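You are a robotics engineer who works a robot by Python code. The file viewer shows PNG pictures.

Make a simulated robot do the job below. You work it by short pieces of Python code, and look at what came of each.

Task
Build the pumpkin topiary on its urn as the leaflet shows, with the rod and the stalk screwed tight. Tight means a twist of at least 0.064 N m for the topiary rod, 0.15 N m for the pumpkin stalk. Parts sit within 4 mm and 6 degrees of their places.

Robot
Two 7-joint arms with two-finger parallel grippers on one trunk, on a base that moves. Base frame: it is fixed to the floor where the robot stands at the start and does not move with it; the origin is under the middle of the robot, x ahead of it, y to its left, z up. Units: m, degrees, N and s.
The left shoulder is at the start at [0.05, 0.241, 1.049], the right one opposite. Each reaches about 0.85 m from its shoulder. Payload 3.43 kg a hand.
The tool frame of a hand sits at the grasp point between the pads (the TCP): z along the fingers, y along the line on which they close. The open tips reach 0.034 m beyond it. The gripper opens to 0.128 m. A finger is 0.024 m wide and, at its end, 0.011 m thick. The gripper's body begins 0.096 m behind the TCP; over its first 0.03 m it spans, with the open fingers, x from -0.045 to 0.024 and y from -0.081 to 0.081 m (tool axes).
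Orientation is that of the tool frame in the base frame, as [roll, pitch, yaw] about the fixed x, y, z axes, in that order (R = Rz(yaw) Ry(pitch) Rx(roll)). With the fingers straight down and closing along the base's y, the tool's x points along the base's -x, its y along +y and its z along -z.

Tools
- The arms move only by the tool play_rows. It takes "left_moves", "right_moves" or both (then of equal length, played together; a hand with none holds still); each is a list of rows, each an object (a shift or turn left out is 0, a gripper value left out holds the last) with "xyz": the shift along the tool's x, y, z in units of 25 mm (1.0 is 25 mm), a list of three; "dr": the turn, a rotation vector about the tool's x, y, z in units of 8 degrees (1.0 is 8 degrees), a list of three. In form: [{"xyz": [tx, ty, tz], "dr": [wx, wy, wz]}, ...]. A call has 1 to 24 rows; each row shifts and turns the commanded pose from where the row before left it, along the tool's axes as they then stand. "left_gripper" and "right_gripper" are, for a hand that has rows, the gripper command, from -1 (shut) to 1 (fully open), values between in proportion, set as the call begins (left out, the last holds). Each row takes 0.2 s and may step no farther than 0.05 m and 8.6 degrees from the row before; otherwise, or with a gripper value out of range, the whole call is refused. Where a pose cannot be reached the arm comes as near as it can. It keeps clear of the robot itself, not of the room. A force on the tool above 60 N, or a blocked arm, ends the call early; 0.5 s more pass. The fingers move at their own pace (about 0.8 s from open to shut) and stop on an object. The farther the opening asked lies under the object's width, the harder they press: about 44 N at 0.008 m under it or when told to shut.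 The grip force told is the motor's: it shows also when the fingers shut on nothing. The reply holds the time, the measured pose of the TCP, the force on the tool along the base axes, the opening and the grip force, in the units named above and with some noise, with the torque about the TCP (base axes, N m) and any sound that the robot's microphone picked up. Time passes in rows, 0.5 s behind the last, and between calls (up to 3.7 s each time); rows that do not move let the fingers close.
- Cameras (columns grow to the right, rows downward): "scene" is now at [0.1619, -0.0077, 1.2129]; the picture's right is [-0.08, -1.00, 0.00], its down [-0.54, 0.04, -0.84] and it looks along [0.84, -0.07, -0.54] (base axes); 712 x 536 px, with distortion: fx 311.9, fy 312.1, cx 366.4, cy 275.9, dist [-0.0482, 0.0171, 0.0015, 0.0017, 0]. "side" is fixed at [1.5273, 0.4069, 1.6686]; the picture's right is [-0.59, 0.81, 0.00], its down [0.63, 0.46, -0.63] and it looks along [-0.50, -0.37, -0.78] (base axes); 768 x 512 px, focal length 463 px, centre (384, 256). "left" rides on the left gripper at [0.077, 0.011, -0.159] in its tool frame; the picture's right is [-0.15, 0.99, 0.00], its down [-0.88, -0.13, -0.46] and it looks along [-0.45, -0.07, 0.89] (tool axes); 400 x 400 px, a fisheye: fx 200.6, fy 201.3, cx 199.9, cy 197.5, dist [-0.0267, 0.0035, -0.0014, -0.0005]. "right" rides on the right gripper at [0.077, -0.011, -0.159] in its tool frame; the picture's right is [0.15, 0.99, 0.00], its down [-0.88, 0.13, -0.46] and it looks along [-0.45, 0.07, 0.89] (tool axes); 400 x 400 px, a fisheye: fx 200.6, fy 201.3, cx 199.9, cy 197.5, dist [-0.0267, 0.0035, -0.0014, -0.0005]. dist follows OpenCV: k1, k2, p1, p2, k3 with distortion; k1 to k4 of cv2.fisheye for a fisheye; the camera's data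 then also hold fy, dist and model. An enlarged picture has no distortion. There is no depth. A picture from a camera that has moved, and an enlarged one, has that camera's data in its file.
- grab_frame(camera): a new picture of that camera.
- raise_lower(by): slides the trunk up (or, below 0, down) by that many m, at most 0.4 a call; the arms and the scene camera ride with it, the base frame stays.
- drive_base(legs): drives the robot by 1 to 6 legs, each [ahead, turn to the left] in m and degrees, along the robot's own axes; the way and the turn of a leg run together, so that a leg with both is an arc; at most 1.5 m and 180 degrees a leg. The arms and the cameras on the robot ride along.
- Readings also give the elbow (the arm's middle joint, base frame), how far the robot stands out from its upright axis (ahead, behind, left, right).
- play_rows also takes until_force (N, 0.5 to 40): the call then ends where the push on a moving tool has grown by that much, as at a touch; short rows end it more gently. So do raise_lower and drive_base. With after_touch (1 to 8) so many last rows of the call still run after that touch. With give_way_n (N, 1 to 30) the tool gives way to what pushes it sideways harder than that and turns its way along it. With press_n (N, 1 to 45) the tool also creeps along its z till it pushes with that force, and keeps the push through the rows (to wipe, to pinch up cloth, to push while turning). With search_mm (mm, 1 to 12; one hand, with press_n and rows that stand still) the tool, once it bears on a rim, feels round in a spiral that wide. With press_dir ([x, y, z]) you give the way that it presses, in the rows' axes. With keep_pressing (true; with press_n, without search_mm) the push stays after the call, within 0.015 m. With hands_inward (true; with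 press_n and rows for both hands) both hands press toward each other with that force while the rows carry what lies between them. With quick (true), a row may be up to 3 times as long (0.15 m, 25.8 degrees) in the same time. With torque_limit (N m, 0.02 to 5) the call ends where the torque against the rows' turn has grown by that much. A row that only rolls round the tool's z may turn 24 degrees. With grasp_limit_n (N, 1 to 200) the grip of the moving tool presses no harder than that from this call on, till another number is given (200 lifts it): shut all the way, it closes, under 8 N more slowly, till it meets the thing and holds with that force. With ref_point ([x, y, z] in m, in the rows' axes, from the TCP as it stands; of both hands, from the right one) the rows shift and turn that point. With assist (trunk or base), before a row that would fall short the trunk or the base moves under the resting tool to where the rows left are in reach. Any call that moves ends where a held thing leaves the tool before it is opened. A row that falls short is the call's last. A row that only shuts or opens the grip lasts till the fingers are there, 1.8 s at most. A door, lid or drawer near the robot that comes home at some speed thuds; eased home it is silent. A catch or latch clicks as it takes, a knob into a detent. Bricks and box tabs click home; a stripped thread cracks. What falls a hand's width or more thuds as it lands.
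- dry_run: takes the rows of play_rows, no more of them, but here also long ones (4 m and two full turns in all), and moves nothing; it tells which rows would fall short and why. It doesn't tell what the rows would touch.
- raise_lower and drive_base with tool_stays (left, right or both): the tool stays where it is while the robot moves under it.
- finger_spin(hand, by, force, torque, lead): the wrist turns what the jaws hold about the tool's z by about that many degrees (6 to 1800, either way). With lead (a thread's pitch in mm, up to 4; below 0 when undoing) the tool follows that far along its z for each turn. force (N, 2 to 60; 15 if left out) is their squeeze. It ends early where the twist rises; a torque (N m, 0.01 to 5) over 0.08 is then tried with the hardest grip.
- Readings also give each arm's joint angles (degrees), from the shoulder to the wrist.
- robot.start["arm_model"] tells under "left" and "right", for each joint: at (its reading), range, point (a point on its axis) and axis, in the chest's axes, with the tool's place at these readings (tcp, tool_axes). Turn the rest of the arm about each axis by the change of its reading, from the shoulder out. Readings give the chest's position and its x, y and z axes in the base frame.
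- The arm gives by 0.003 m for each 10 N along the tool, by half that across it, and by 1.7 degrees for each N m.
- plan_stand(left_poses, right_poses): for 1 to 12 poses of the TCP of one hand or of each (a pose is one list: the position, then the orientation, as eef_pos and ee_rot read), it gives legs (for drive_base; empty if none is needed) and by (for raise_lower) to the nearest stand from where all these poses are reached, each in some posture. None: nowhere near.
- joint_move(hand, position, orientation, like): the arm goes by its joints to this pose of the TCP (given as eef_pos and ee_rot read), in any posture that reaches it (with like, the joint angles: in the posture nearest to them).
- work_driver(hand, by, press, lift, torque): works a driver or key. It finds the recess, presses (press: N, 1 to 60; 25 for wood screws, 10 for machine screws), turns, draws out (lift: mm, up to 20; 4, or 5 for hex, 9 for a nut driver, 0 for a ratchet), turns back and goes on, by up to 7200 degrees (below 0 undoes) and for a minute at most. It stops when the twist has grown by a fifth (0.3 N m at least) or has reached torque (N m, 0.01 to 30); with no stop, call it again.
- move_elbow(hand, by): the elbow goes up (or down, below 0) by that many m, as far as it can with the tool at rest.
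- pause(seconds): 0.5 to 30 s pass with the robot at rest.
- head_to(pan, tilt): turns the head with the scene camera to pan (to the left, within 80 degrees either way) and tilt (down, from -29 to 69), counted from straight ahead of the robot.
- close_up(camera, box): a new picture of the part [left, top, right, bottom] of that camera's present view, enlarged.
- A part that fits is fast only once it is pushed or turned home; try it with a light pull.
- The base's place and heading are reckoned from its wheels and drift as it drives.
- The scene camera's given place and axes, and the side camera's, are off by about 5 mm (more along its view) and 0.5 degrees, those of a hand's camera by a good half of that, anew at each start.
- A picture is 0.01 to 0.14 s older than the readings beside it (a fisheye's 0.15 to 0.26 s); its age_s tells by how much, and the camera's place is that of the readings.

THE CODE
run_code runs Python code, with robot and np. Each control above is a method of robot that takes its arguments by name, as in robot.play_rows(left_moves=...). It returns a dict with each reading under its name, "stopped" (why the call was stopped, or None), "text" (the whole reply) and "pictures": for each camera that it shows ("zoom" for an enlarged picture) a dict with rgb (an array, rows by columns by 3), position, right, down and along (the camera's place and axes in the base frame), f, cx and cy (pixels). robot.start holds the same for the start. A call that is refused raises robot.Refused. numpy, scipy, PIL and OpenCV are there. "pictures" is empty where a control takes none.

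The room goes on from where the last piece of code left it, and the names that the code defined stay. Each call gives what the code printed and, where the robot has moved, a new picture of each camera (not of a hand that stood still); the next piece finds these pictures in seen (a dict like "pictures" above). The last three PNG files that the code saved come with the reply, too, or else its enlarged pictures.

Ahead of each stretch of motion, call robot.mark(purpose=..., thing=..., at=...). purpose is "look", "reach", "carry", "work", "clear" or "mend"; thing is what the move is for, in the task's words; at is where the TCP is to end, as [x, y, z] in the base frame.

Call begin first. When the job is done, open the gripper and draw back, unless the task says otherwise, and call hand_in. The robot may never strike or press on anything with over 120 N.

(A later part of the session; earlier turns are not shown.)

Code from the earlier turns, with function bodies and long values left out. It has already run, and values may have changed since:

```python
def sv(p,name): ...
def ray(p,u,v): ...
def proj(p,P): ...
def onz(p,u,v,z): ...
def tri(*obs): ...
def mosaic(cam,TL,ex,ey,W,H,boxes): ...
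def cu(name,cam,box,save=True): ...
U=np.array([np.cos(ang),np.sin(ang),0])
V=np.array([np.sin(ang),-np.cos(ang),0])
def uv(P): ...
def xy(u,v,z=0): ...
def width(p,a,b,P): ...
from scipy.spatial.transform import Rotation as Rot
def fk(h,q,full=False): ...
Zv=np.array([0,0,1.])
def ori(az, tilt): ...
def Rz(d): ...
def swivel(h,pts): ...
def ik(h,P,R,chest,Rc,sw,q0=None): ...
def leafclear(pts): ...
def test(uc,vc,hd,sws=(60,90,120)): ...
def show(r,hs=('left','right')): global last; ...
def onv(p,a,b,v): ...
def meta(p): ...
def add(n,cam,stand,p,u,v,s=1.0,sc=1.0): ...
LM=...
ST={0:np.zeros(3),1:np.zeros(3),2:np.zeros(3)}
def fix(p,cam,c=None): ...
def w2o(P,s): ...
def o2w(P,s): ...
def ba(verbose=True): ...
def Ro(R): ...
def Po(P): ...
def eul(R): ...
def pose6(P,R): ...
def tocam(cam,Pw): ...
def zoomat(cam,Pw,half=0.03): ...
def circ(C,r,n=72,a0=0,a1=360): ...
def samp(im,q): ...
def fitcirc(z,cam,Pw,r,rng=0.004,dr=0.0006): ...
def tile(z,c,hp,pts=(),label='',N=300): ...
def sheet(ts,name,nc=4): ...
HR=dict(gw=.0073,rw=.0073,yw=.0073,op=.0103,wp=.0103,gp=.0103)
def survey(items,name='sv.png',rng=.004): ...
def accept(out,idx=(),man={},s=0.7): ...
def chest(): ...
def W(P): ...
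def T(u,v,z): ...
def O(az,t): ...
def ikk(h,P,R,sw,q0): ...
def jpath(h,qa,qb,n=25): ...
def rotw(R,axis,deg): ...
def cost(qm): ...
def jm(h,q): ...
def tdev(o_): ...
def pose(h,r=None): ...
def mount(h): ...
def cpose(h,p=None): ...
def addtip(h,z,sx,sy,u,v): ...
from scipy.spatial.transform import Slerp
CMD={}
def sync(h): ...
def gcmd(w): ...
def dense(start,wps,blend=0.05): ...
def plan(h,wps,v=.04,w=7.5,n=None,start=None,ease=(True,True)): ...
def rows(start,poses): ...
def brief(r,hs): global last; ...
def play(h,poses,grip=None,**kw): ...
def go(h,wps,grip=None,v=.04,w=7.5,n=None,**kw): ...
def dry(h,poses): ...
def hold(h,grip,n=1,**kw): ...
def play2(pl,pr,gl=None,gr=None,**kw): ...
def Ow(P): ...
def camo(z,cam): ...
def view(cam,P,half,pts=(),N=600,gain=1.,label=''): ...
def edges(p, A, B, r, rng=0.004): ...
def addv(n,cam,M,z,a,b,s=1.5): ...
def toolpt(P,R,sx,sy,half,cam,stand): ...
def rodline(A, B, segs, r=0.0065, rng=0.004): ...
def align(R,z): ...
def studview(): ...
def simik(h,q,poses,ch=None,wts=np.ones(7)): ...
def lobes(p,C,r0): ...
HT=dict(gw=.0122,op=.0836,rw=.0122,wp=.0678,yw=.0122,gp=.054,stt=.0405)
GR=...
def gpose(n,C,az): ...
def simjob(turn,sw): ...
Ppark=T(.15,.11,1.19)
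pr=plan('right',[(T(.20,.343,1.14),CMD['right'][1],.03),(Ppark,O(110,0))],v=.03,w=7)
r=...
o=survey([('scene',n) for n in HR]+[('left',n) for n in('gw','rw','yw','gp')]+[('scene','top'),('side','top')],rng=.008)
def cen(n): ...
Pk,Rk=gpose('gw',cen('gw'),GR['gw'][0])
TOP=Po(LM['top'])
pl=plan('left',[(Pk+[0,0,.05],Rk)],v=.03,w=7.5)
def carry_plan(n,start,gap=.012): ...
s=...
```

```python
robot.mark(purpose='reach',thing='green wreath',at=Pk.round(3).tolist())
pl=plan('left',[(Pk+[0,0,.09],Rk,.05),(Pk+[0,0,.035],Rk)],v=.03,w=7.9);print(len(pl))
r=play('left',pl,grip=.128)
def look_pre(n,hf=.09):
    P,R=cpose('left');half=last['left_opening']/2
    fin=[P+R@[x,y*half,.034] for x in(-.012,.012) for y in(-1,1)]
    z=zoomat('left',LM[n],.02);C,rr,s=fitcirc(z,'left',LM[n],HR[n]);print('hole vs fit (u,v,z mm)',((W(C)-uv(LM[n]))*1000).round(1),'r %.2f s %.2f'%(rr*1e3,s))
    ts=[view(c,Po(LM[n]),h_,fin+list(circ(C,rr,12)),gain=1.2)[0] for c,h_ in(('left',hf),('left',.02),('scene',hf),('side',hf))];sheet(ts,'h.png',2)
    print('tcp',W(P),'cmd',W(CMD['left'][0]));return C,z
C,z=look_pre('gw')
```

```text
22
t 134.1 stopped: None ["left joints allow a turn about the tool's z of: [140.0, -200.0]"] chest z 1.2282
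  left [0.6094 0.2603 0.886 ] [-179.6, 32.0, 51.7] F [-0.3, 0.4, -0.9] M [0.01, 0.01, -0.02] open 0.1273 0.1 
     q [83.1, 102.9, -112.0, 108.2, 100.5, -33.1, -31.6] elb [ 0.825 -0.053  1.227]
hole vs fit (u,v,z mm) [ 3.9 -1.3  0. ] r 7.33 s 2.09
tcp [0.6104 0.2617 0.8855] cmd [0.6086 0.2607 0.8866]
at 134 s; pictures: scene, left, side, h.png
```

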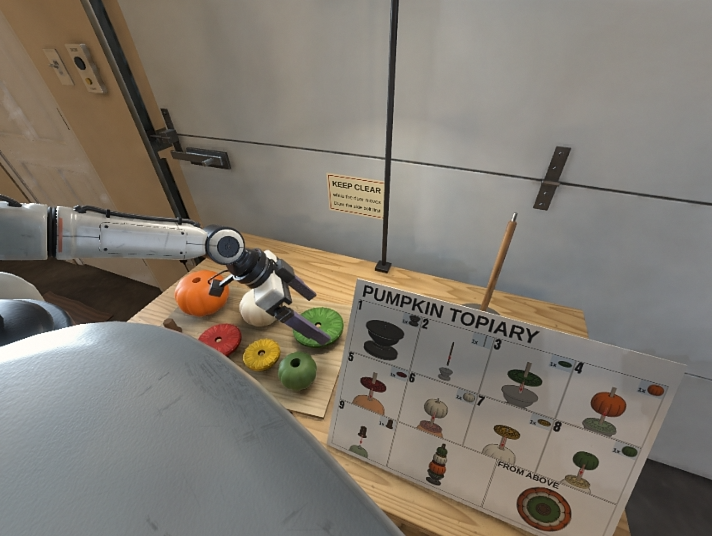

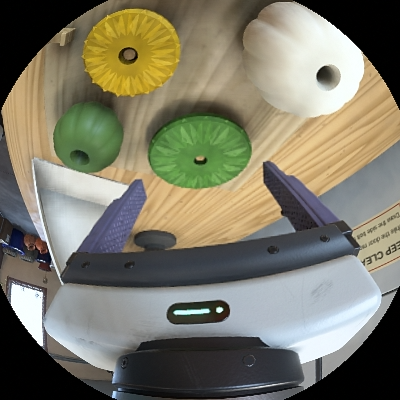

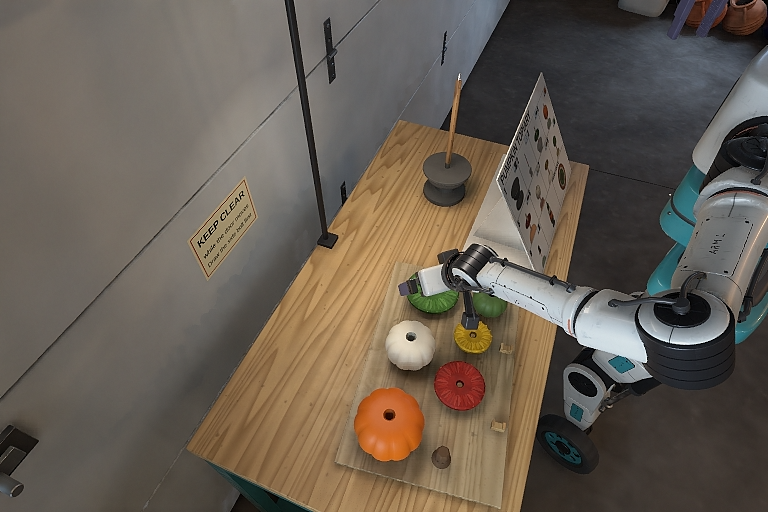

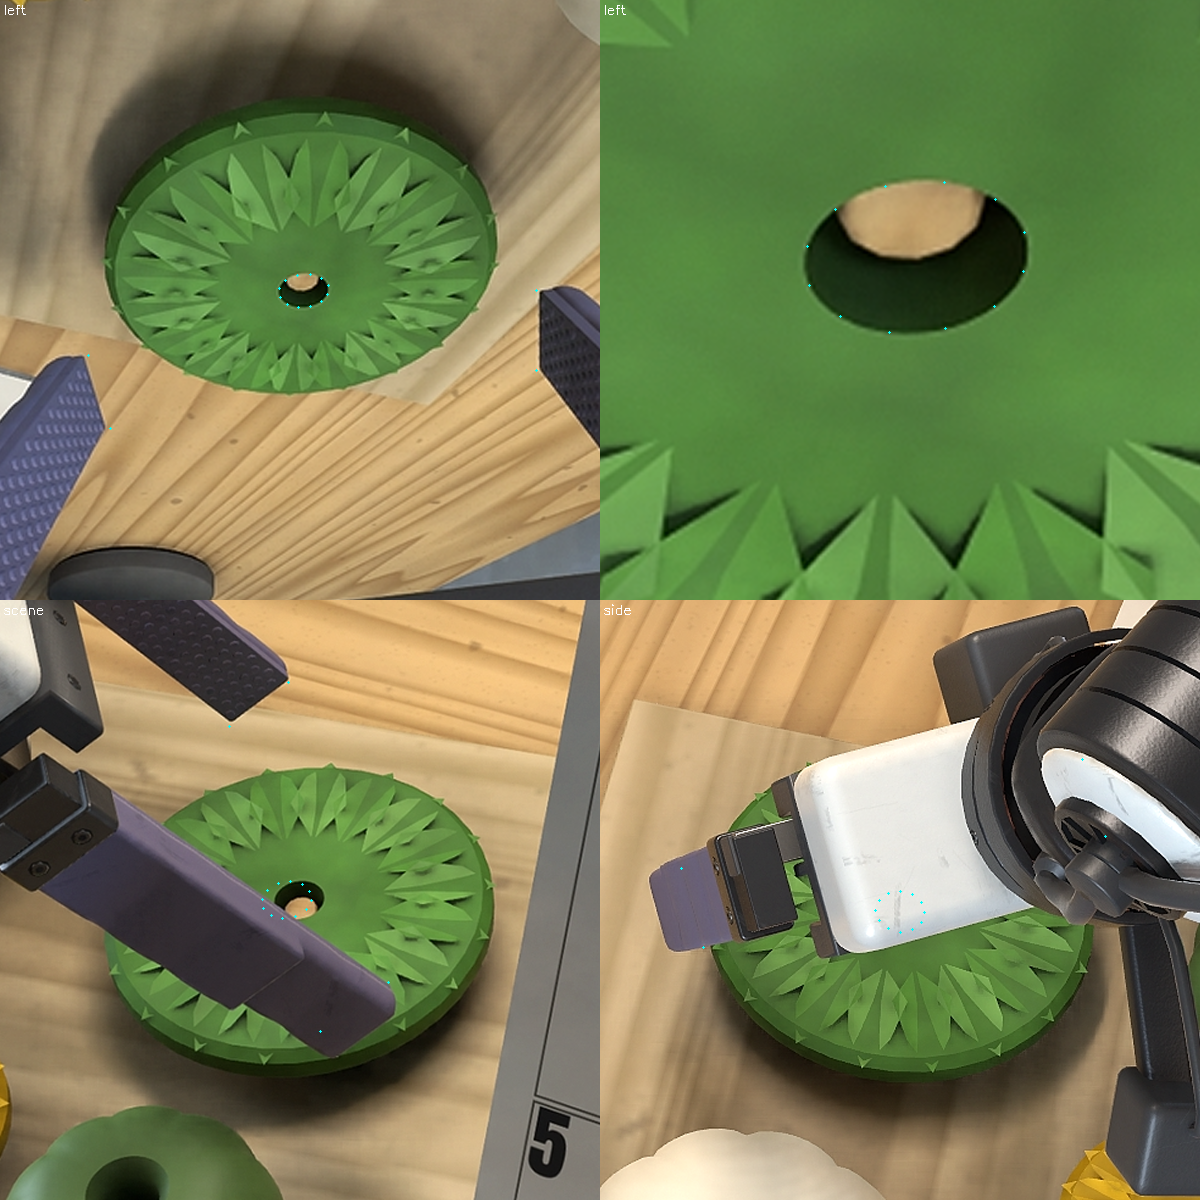

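```python
def handfix(names):
    A_=np.zeros((3,3));b=np.zeros(3);rs_=[];obs=[]
    for n in names:
        z=zoomat('left',LM[n],.02);C,rr,s=fitcirc(z,'left',LM[n],HR[n],.006);p=fix(z,'left');d=C-p['position'];d/=np.linalg.norm(d);M=np.eye(3)-np.outer(d,d)
        e=C-Po(LM[n]);A_+=M;b+=M@e;rs_.append((n,M,e,rr,s));obs.append((n,z,proj(p,C)[0]))
    t=np.linalg.solve(A_+np.eye(3)*.02,b)
    for n,M,e,rr,s in rs_: print(' ',n,(M@(e-t)*1e3).round(1),'r %.2f s %.2f'%(rr*1e3,s))
    print('parts lie off by (u,v,z mm)',((W(t)-W(0*t))*1e3).round(1));return t,obs
t,obs=handfix(['gw','yw','wp','gp'])
```

```text
gw [ 0.1 -0.2  0. ] r 7.33 s 2.12
  yw [-0.1  0.   0. ] r 7.30 s 2.50
  wp [ 0.   0.2 -0.2] r 10.05 s 2.12
  gp [-0. -0.  0.] r 10.22 s 1.38
parts lie off by (u,v,z mm) [ 1.6  0.2 -2.5]
at 134 s; pictures: 369_zoom.png, 371_zoom.png, 373_zoom.png
```

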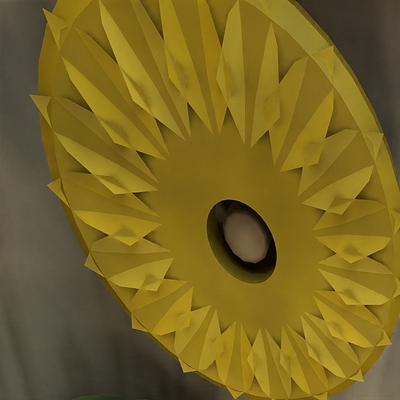

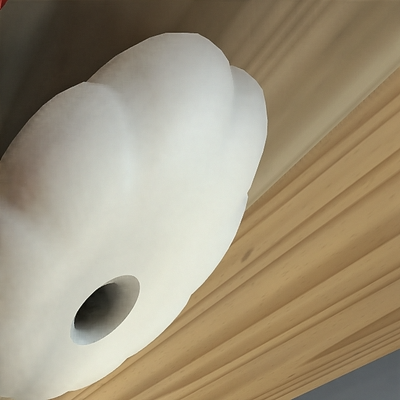

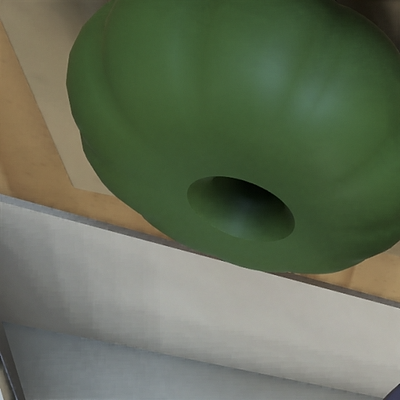

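```python
P,R=cpose('left');CMD['left']=(P-t,CMD['left'][1])
r=go('left',[(Pk,Rk)],v=.012)
r=hold('left',0,grasp_limit_n=30)
def inhand(n,guess=None,show_=True,rng=.005):
    # hole's top centre in the tool frame, taking its height in the hand as planned
    p0=robot.grab_frame(camera='left')['pictures']['left'];P,R=cpose('left',p0)
    up=O(0,GR[n][1]).T@Zv;g=np.array([0,0,GR[n][2]])+up*HT[n]/2 if guess is None else guess
    z=zoomat('left',Ow(P+R@g),.02);C,rr,s=fitcirc(z,'left',Ow(P+R@g),HR[n],rng);h=R.T@(C-P);print('hole in hand',(h*1e3).round(1),'planned',(g*1e3).round(1),'r %.2f s %.2f'%(rr*1e3,s));return h
h0=inhand('gw')
P,R=cpose('left');ts=[view(c,P+R@h0,h_,circ(P+R@h0-[0,0,.003],.0575,24),gain=1.2)[0] for c,h_ in(('left',.08),('scene',.08))];sheet(ts,'h.png',2)
```

```text
t 135.6 stopped: None ["left joints allow a turn about the tool's z of: [140.0, -200.0]"] chest z 1.2282
  left [0.6086 0.2605 0.8491] [-179.8, 32.0, 51.6] F [-0.8, 0.2, -0.5] M [-0.03, -0.01, 0.05] open 0.1273 0.1 
     q [80.5, 98.8, -116.8, 104.8, 102.9, -25.7, -34.4] elb [ 0.826 -0.036  1.223]
t 136.5 stopped: None ["left joints allow a turn about the tool's z of: [140.0, -200.0]"] chest z 1.2282
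  left [0.6086 0.2602 0.8487] [-180.0, 32.1, 51.7] F [-0.2, 0.7, -0.2] M [0.03, 0.0, -0.01] open 0.1115 20.8 
     q [80.3, 98.9, -116.8, 105.1, 102.2, -25.3, -33.9] elb [ 0.826 -0.036  1.223]
hole in hand [-5.6 -0.3 22.3] planned [-3.2  0.  20.8] r 7.58 s 2.10
at 137 s; pictures: scene, left, side, h.png
```

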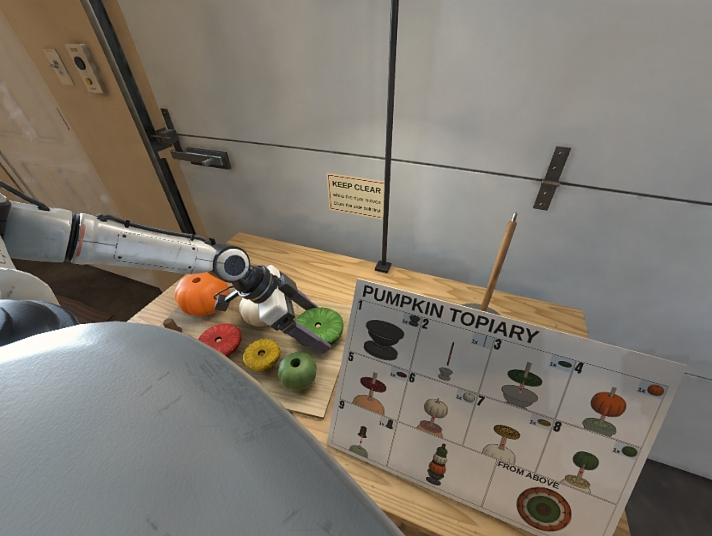

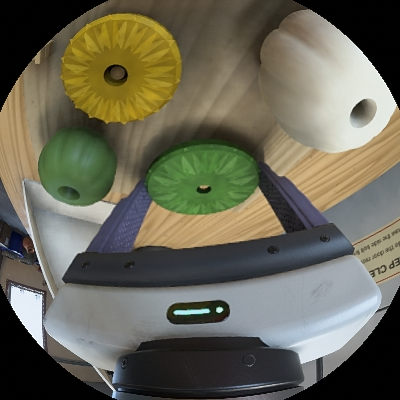

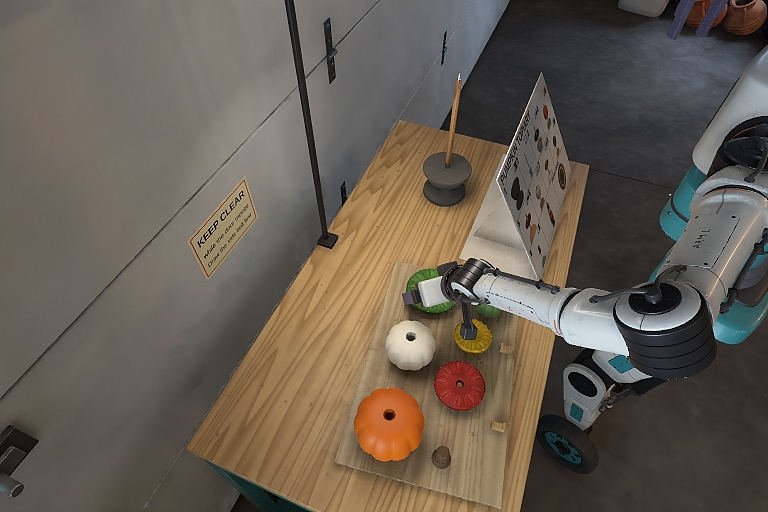

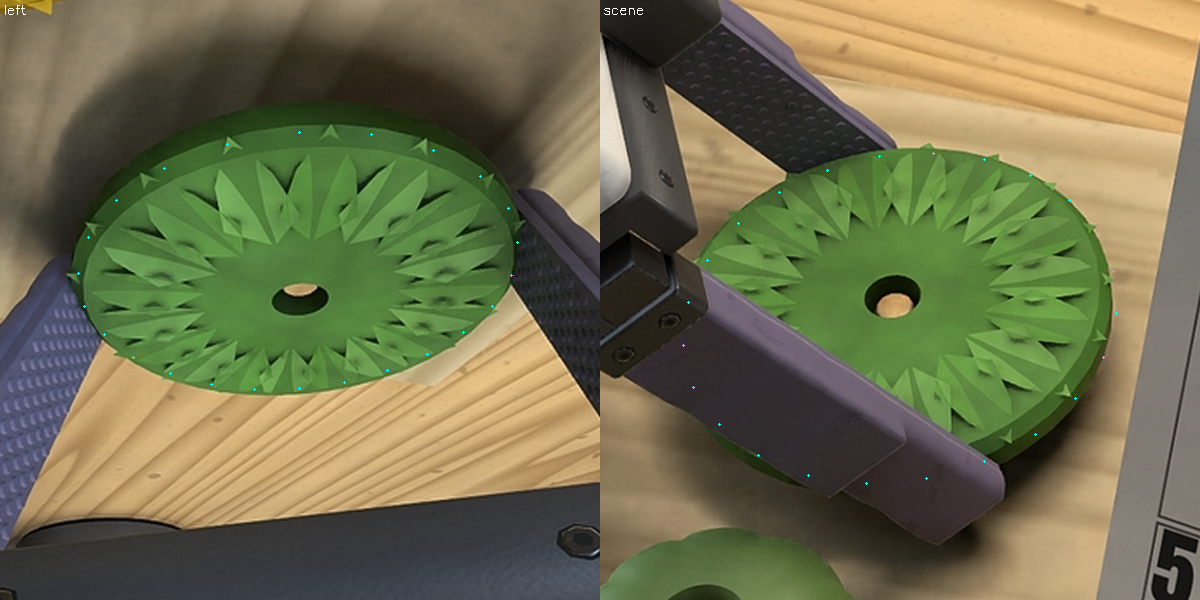

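```python
def inhand2(n,others):
    t,_=handfix(others+[n]);P,R=cpose('left');g=R.T@(Po(LM[n])+t-P);return inhand(n,g),R.T@Zv
h0,up0=inhand2('gw',['yw','wp','gp'])
def carry(n,h,gap=.012,wp=.16):
    Pk,Rk=CMD['left'];Rh=O(GR[n][3],GR[n][1]);Ph=TOP+[0,0,HT[n]+gap]-Rh@h
    Rm=Slerp([0,1],Rot.from_matrix([Rk,Rh]))(.8).as_matrix()
    ps=plan('left',[(Pk+[0,0,.08],Rk,.04),(Ph+Ro(U)*wp-Ro(V)*.01+[0,0,.005],Rm,.08),(Ph,Rh)],v=.04,w=7.8)
    s=simik('left',last['left_joint angles'],ps);print(len(ps),'pred',s[-1][0].round(),'%.4f'%max(x[1] for x in s),dry('left',ps));return ps
ps=carry('gw',h0)
robot.mark(purpose='carry',thing='green wreath',at=(ps[-1][0]-[0,0,.262]).round(3).tolist())
r=play('left',ps)
def hover(n,h,cams=('left','scene','side')):
    P,R=cpose('left');g=P+R@h;A_=[];b=[];ts=[]
    for c in cams:
        z=zoomat(c,Ow(g),.02);C,rr,s=fitcirc(z,c,Ow(g),HR[n],.005);C=Po(C) if c=='side' else C;p=camo(z,c)
        print(' ',c,'hole vs top (u,v)',((W(C)-W(TOP))*1e3).round(1),'r %.2f s %.2f'%(rr*1e3,s))
        d=C-p['position'];d/=np.linalg.norm(d)
        if c!='left': M=np.eye(3)-np.outer(d,d);A_.append(M);b.append(M@C)
        else: print('   in hand',(R.T@(C-P)*1e3).round(1))
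        ts.append(view(c,g-[0,0,HT[n]/2+.01],.085,list(circ(C,rr,10))+[TOP-[0,0,k] for k in(0,.03,.06,.09)],gain=1.15)[0])
    X=np.linalg.lstsq(np.vstack(A_+[np.eye(3)*.02]),np.concatenate(b+[g*.02]),rcond=None)[0];print('hole - top, triangulated',((W(X)-W(TOP))*1e3).round(1),' by hand pose',((W(g)-W(TOP))*1e3).round(1),' by cmd',((W(CMD['left'][0]+CMD['left'][1]@h)-W(TOP))*1e3).round(1))
    sheet(ts,'h.png',len(ts));return X
X=hover('gw',h0)
```

```text
yw [ 0.2 -0.1 -0.1] r 7.41 s 2.21
  wp [ 0.  0. -0.] r 10.27 s 2.13
  gp [ 0.  0. -0.] r 10.39 s 1.39
  gw [-0.2  0.1  0.2] r 7.45 s 2.14
parts lie off by (u,v,z mm) [ 1.4 -0.5 -0.5]
hole in hand [-4.3 -0.1 19.6] planned [-4.2  0.1 19.5] r 7.46 s 2.17
16 pred [103.  45. -81.  73. 111. -83. -32.] 0.0000 every row is in reach
t 140.3 stopped: None ["left joints allow a turn about the tool's z of: [140.0, -210.0]"] chest z 1.23
  left [0.279  0.3446 1.182 ] [179.7, 31.9, 13.4] F [0.8, -0.2, -0.8] M [0.01, 0.02, -0.01] open 0.1114 25.5 
     q [104.4, 45.4, -84.7, 73.8, 112.9, -80.7, -32.7] elb [0.625 0.156 1.29 ]
  left hole vs top (u,v) [ 1.3  1.2 22.4] r 7.48 s 1.51
   in hand [-4.4 -0.1 19.6]
  scene hole vs top (u,v) [-1.2  1.6 22.4] r 7.28 s 0.56
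  side hole vs top (u,v) [-4.4 -0.3 22.4] r 7.46 s 1.58
hole - top, triangulated [-1.  -1.2 23.9]  by hand pose [ 1.4  1.2 22.4]  by cmd [ 0.   0.  24.2]
at 140 s; pictures: scene, left, side, h.png
```

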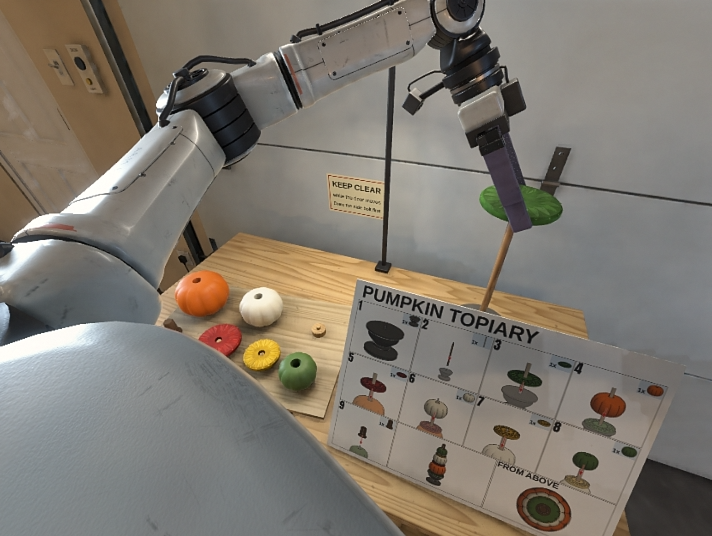

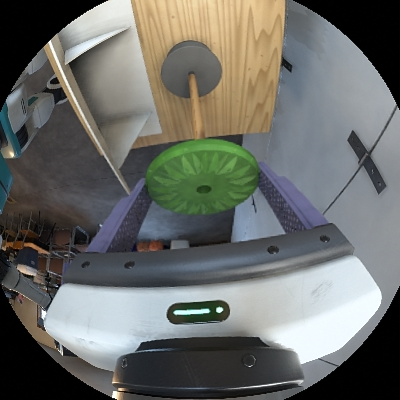

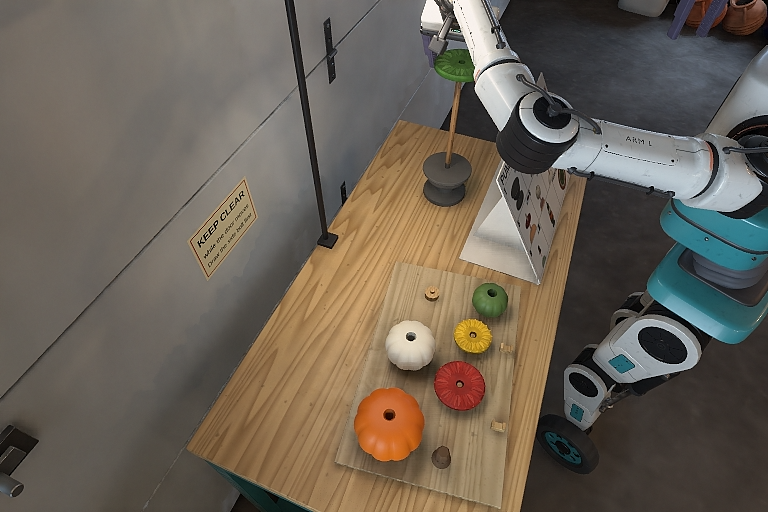

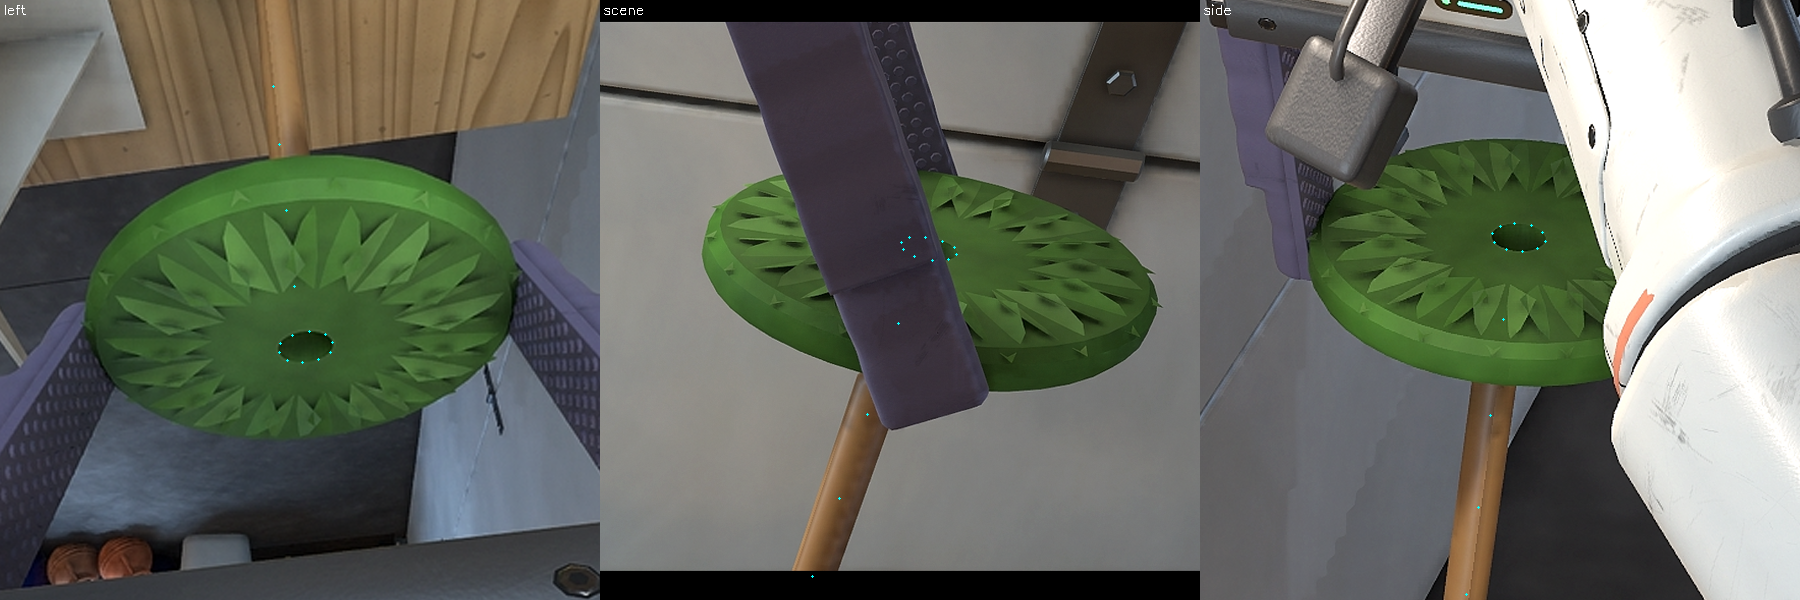

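```python
def thread(du,dv,depth,uf=4):
    P0,R0_=CMD['left'];P0=P0+Ro(U)*du+Ro(V)*dv
    return play('left',[(P0-[0,0,k],R0_) for k in np.linspace(.004,depth,int(np.ceil(depth/.005)))],until_force=uf)
r=thread(.001,.0013,.05)
def onrod(n,h,hf=.03):
    P,R=CMD['left'];g=P+R@h
    ts=[view(c,g,k,[TOP],gain=1.2)[0] for c,k in(('left',hf),('side',hf),('scene',.07))];sheet(ts,'h.png',3)
onrod('gw',h0)
```

```text
t 142.7 stopped: None ["left joints allow a turn about the tool's z of: [140.0, -210.0]"] chest z 1.23
  left [0.279  0.345  1.1321] [179.7, 31.9, 13.4] F [-0.3, 0.3, 0.0] M [0.0, 0.02, 0.0] open 0.1114 26.5 
     q [98.8, 47.8, -84.9, 77.9, 110.6, -75.6, -33.3] elb [0.633 0.155 1.267]
at 143 s; pictures: scene, left, side, h.png
```

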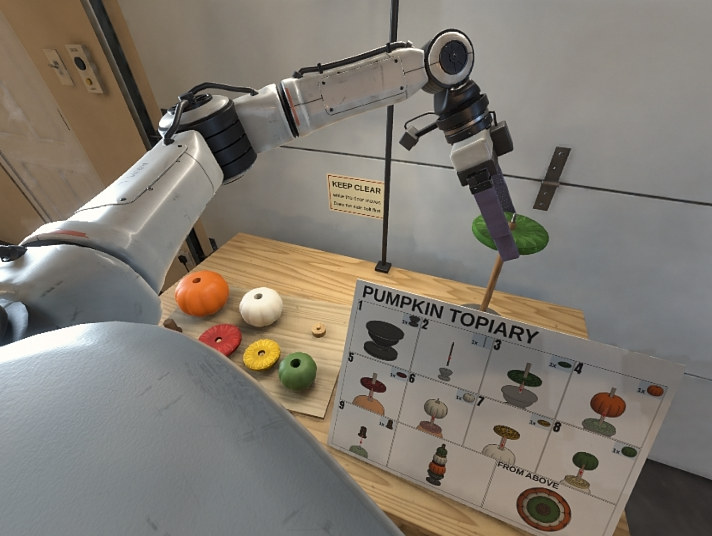

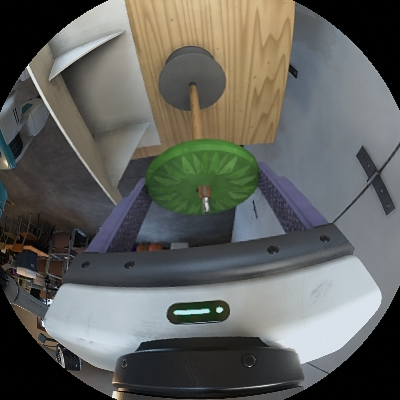

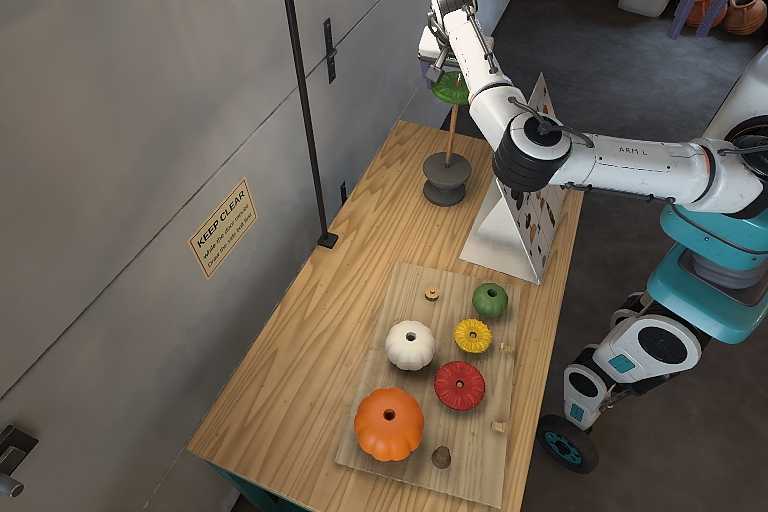

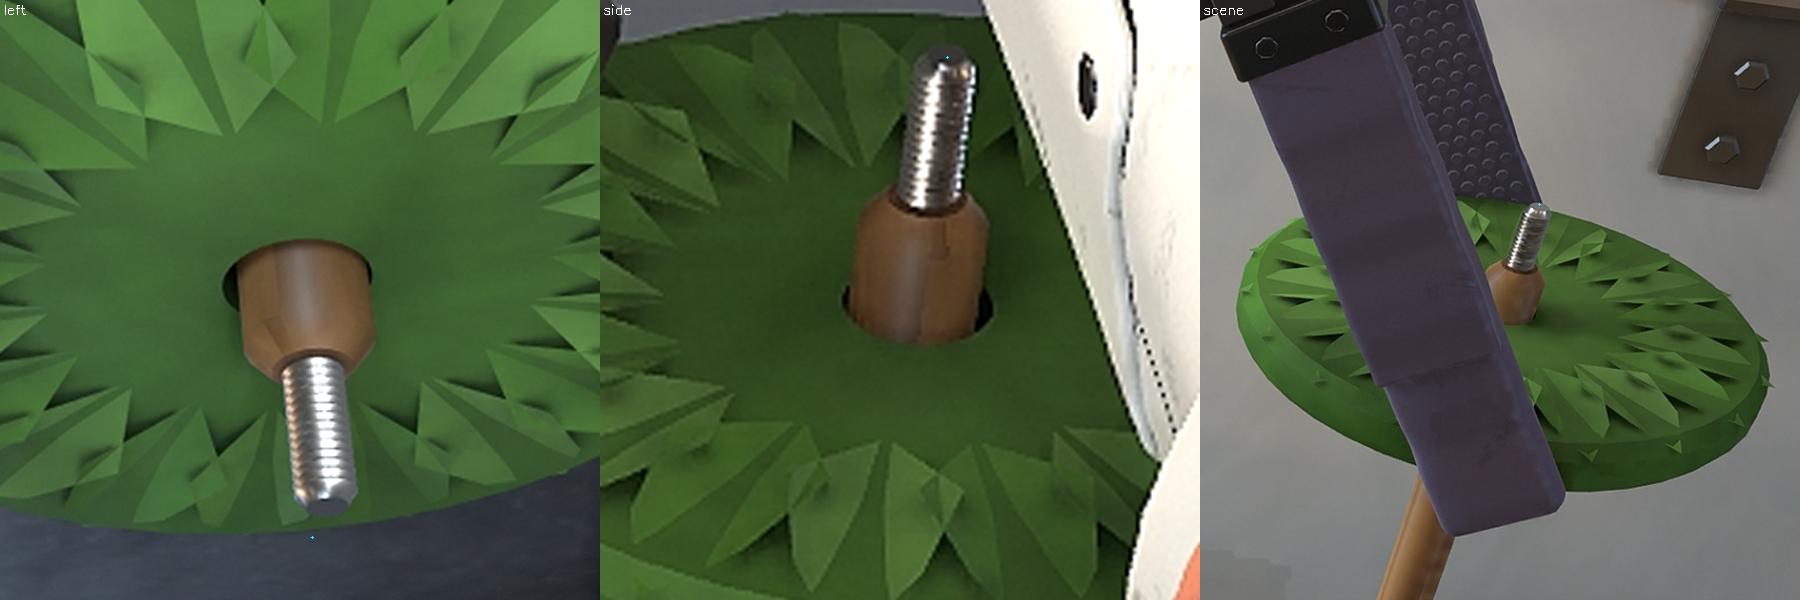

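```python
P0,R0_=CMD['left'];Plo=P0+Ro(U)*.0006+Ro(V)*.0003;Plo[2]=.9285
ps=plan('left',[(Plo,R0_)],v=.015);s=simik('left',last['left_joint angles'],ps);cl=leafclear(Ow(s[-1][2]));print(len(ps),s[-1][0].round(),cl)
if cl>.075:
    r=play('left',ps)
    P,R=CMD['left'];g=P+R@h0
    sheet([view(c,gg,k,[TOP],gain=1.2)[0] for c,gg,k in(('left',g,.085),('side',g,.085),('scene',TOP-[0,0,.06],.12))],'h.png',3)
```

```text
16 [ 78.  48. -91.  78. 105. -54. -42.] 0.1060042919731345
t 146.2 stopped: None ["left joints allow a turn about the tool's z of: [130.0, -240.0]"] chest z 1.2296
  left [0.2797 0.3443 0.9278] [179.7, 32.1, 13.3] F [-2.8, -2.9, 1.0] M [-0.05, 0.06, -0.01] open 0.111 25.8 
     q [79.2, 48.1, -92.0, 78.2, 106.1, -52.7, -42.2] elb [0.631 0.155 1.188]
at 146 s; pictures: scene, left, side, h.png
```

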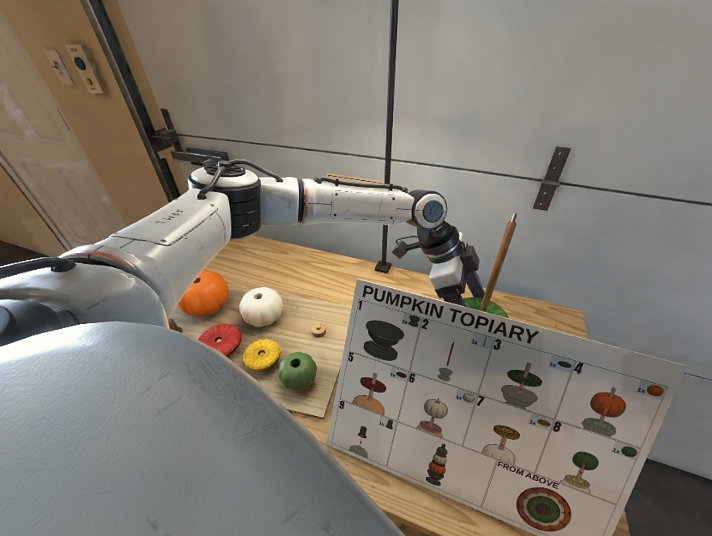

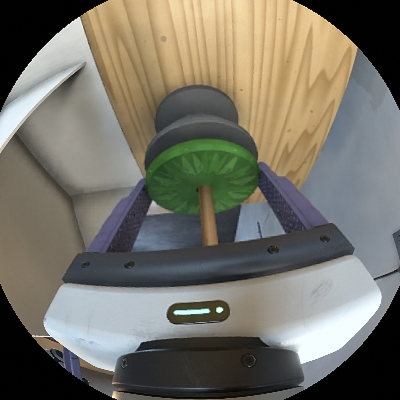

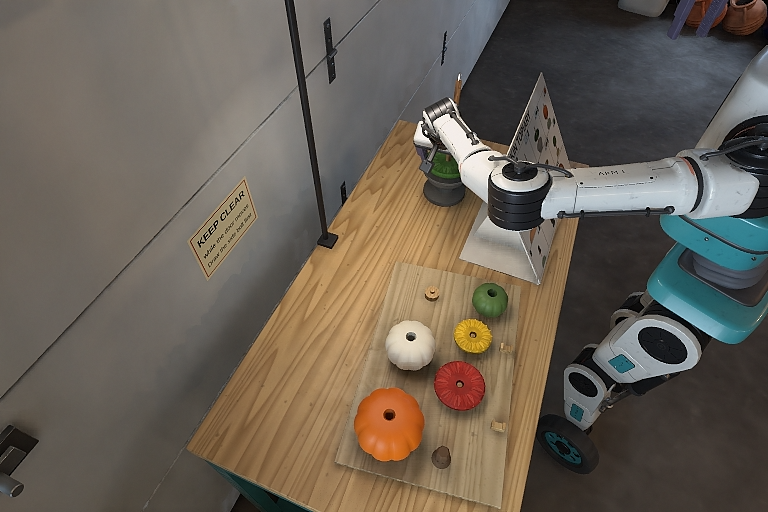

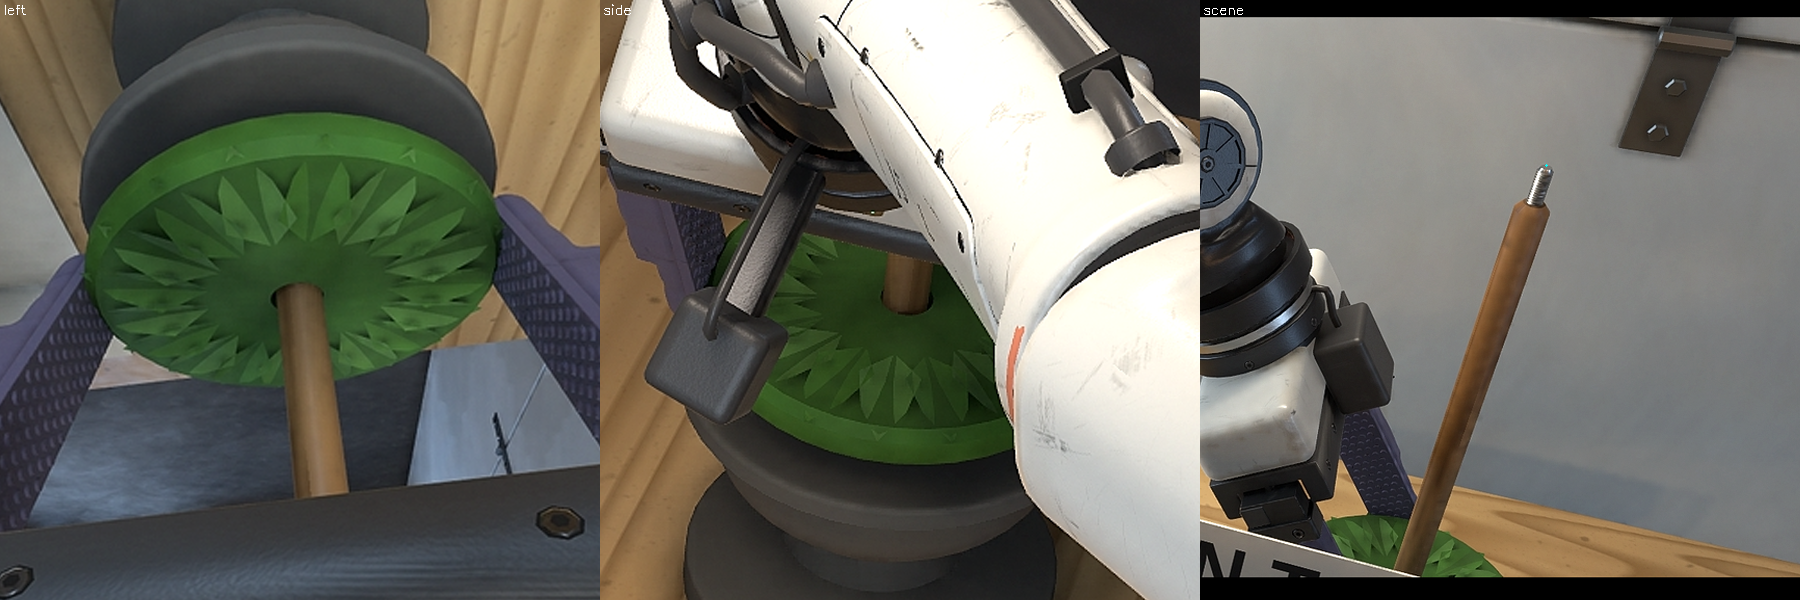

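```python
def reach_plan(n,back=.06,up=.0,zmid=1.03):
    P0,R0_=CMD['left'];Pk,Rk=gpose(n,cen(n),GR[n][0]);pre=Pk-Rk[:,2]*back+[0,0,up]
    w1=P0-R0_[:,2]*.05+Ro(U)*.04;w2=T(.50,.34,max(zmid,w1[2]-.02));R2=Slerp([0,1],Rot.from_matrix([R0_,Rk]))(.1).as_matrix()
    ps=plan('left',[(w1,R0_,.03),(w2,R2,.08),(pre-Rk[:,2]*.035+[0,0,.035],Rk,.04),(pre,Rk)],v=.042,w=7.9)
    s=simik('left',last['left_joint angles'],ps);print(len(ps),'pred',s[-1][0].round(),'%.4f'%max(x[1] for x in s),'clear %.3f'%min(leafclear(Ow(x[2])) for x in s),dry('left',ps));return ps,Pk,Rk
ps,Pk,Rk=reach_plan('op')
robot.mark(purpose='clear',thing='green wreath',at=ps[3][0].round(3).tolist())
r=hold('left',.128)
sheet([view('left',Po(LM['studf'])+[0,0,.01],.085,gain=1.2)[0]],'rel.png',1)
robot.mark(purpose='reach',thing='orange pumpkin',at=Pk.round(3).tolist())
r=play('left',ps)
t,obs=handfix(['op','wp','rw'])
C,z=look_pre('op')
```

```text
23 pred [  85.  127. -110.  107.   59.  -38.   47.] 0.0001 clear 0.115 every row is in reach
t 147.2 stopped: None ["left joints allow a turn about the tool's z of: [130.0, -240.0]"] chest z 1.2296
  left [0.2811 0.3454 0.9272] [-179.7, 32.2, 13.7] F [0.5, 0.1, -0.3] M [0.04, -0.04, 0.02] open 0.1279 0.0 
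     q [79.0, 48.1, -91.8, 77.7, 106.7, -53.1, -42.6] elb [0.631 0.155 1.188]
t 152.1 stopped: None ["left joints allow a turn about the tool's z of: [360.0, -160.0]"] chest z 1.2306
  left [0.8891 0.2062 0.9142] [-180.0, 33.9, 126.9] F [0.3, 0.4, -0.7] M [0.01, 0.02, -0.03] open 0.1279 0.0 
     q [85.8, 127.4, -111.6, 106.5, 58.7, -38.0, 46.4] elb [ 0.83  -0.187  1.239]
  op [-0.1 -0.2  0.2] r 10.22 s 1.41
  wp [-0.   0.1 -0.2] r 10.14 s 1.97
  rw [ 0.1  0.1 -0.1] r 7.31 s 2.49
parts lie off by (u,v,z mm) [ 0.3 -1.5 -3.3]
hole vs fit (u,v,z mm) [-1.9 -6.4  0. ] r 10.22 s 1.39
tcp [0.8896 0.2051 0.9143] cmd [0.8899 0.2081 0.9168]
at 152 s; pictures: scene, left, side, rel.png, h.png
```

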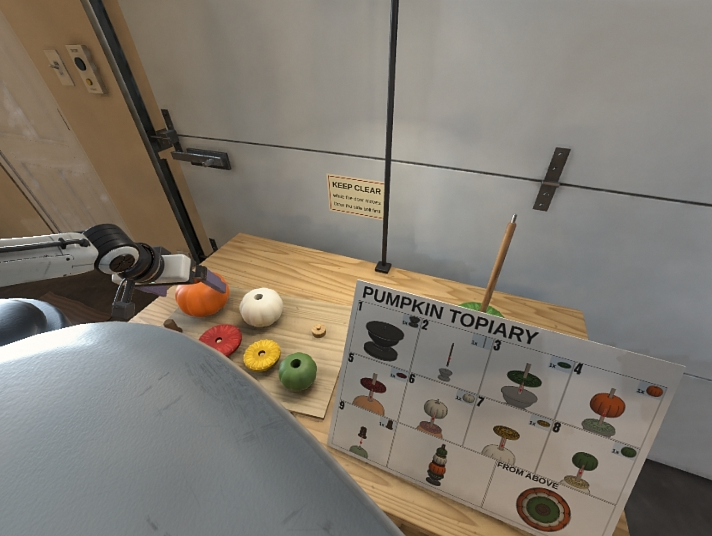

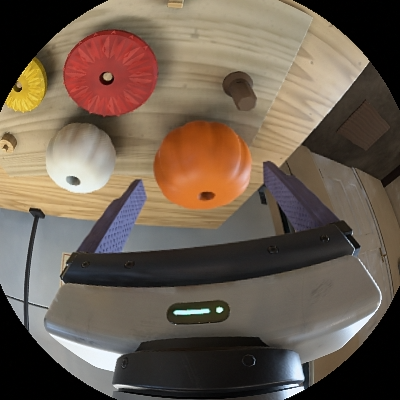

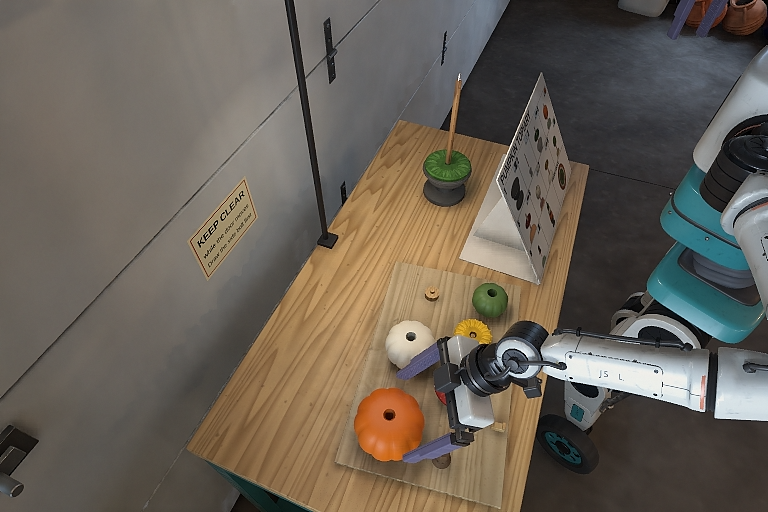

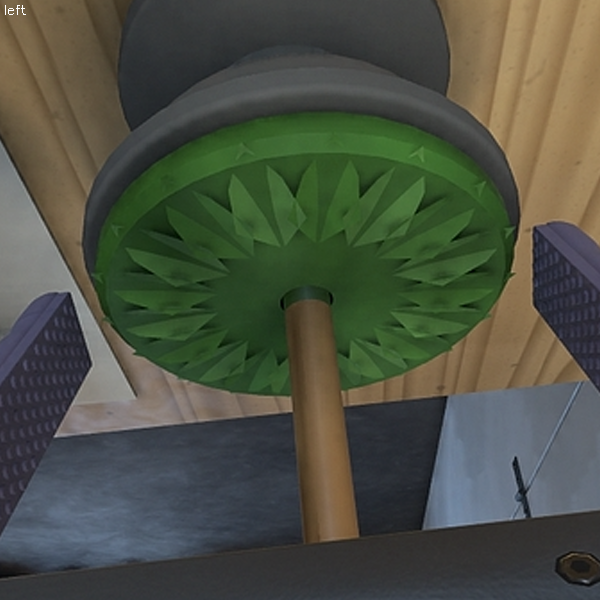

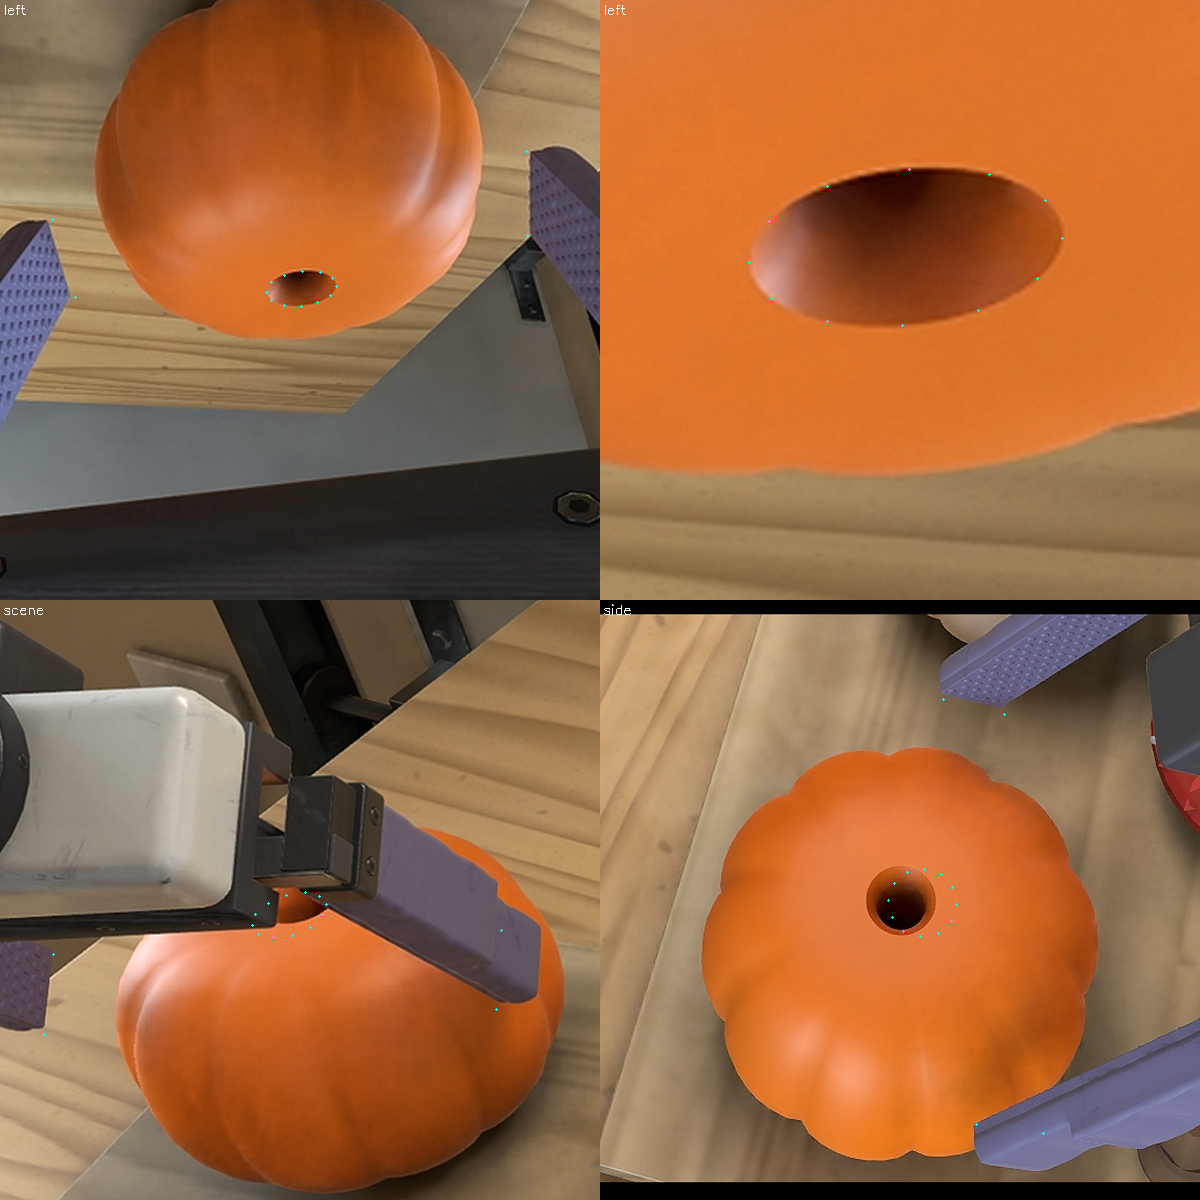

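```python
P,R=cpose('left');CMD['left']=(.5*(P-t)+.5*CMD['left'][0],CMD['left'][1])
r=go('left',[(Pk,Rk)],v=.012)
if np.linalg.norm(r['left_ft_force'])<4:
    r=hold('left',0,grasp_limit_n=35)
    h0,up0=inhand2('op',['wp','rw'])
P,R=CMD['left'];ts=[view(c,cen('op'),.085,circ(Po(LM['op']),.0104,12),gain=1.2)[0] for c in('left','side')];sheet(ts,'h.png',2)
```

```text
t 154.0 stopped: None ["left joints allow a turn about the tool's z of: [360.0, -160.0]"] chest z 1.2284
  left [0.9045 0.237  0.8649] [180.0, 33.9, 126.8] F [0.0, 0.8, -0.1] M [0.01, -0.01, 0.01] open 0.1279 0.0 
     q [89.6, 118.2, -121.1, 94.8, 57.8, -31.1, 48.7] elb [ 0.835 -0.14   1.221]
t 154.9 stopped: None ["left joints allow a turn about the tool's z of: [360.0, -160.0]"] chest z 1.2285
  left [0.9044 0.2369 0.8649] [-179.9, 33.8, 126.9] F [0.6, -0.2, -0.9] M [-0.01, 0.03, 0.01] open 0.1156 34.3 
     q [89.6, 118.2, -121.1, 94.9, 57.8, -31.1, 48.7] elb [ 0.835 -0.14   1.221]
  wp [-0.1  0.1 -0.2] r 10.28 s 1.88
  rw [-0.  -0.1  0.1] r 7.35 s 2.39
  op [0.1 0.  0.1] r 10.39 s 1.36
parts lie off by (u,v,z mm) [ 1.6 -1.8 -0.7]
hole in hand [-23.1  -0.2 -17.1] planned [-22.7  -0.3 -17.4] r 10.52 s 1.33
at 155 s; pictures: scene, left, side, h.png
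```

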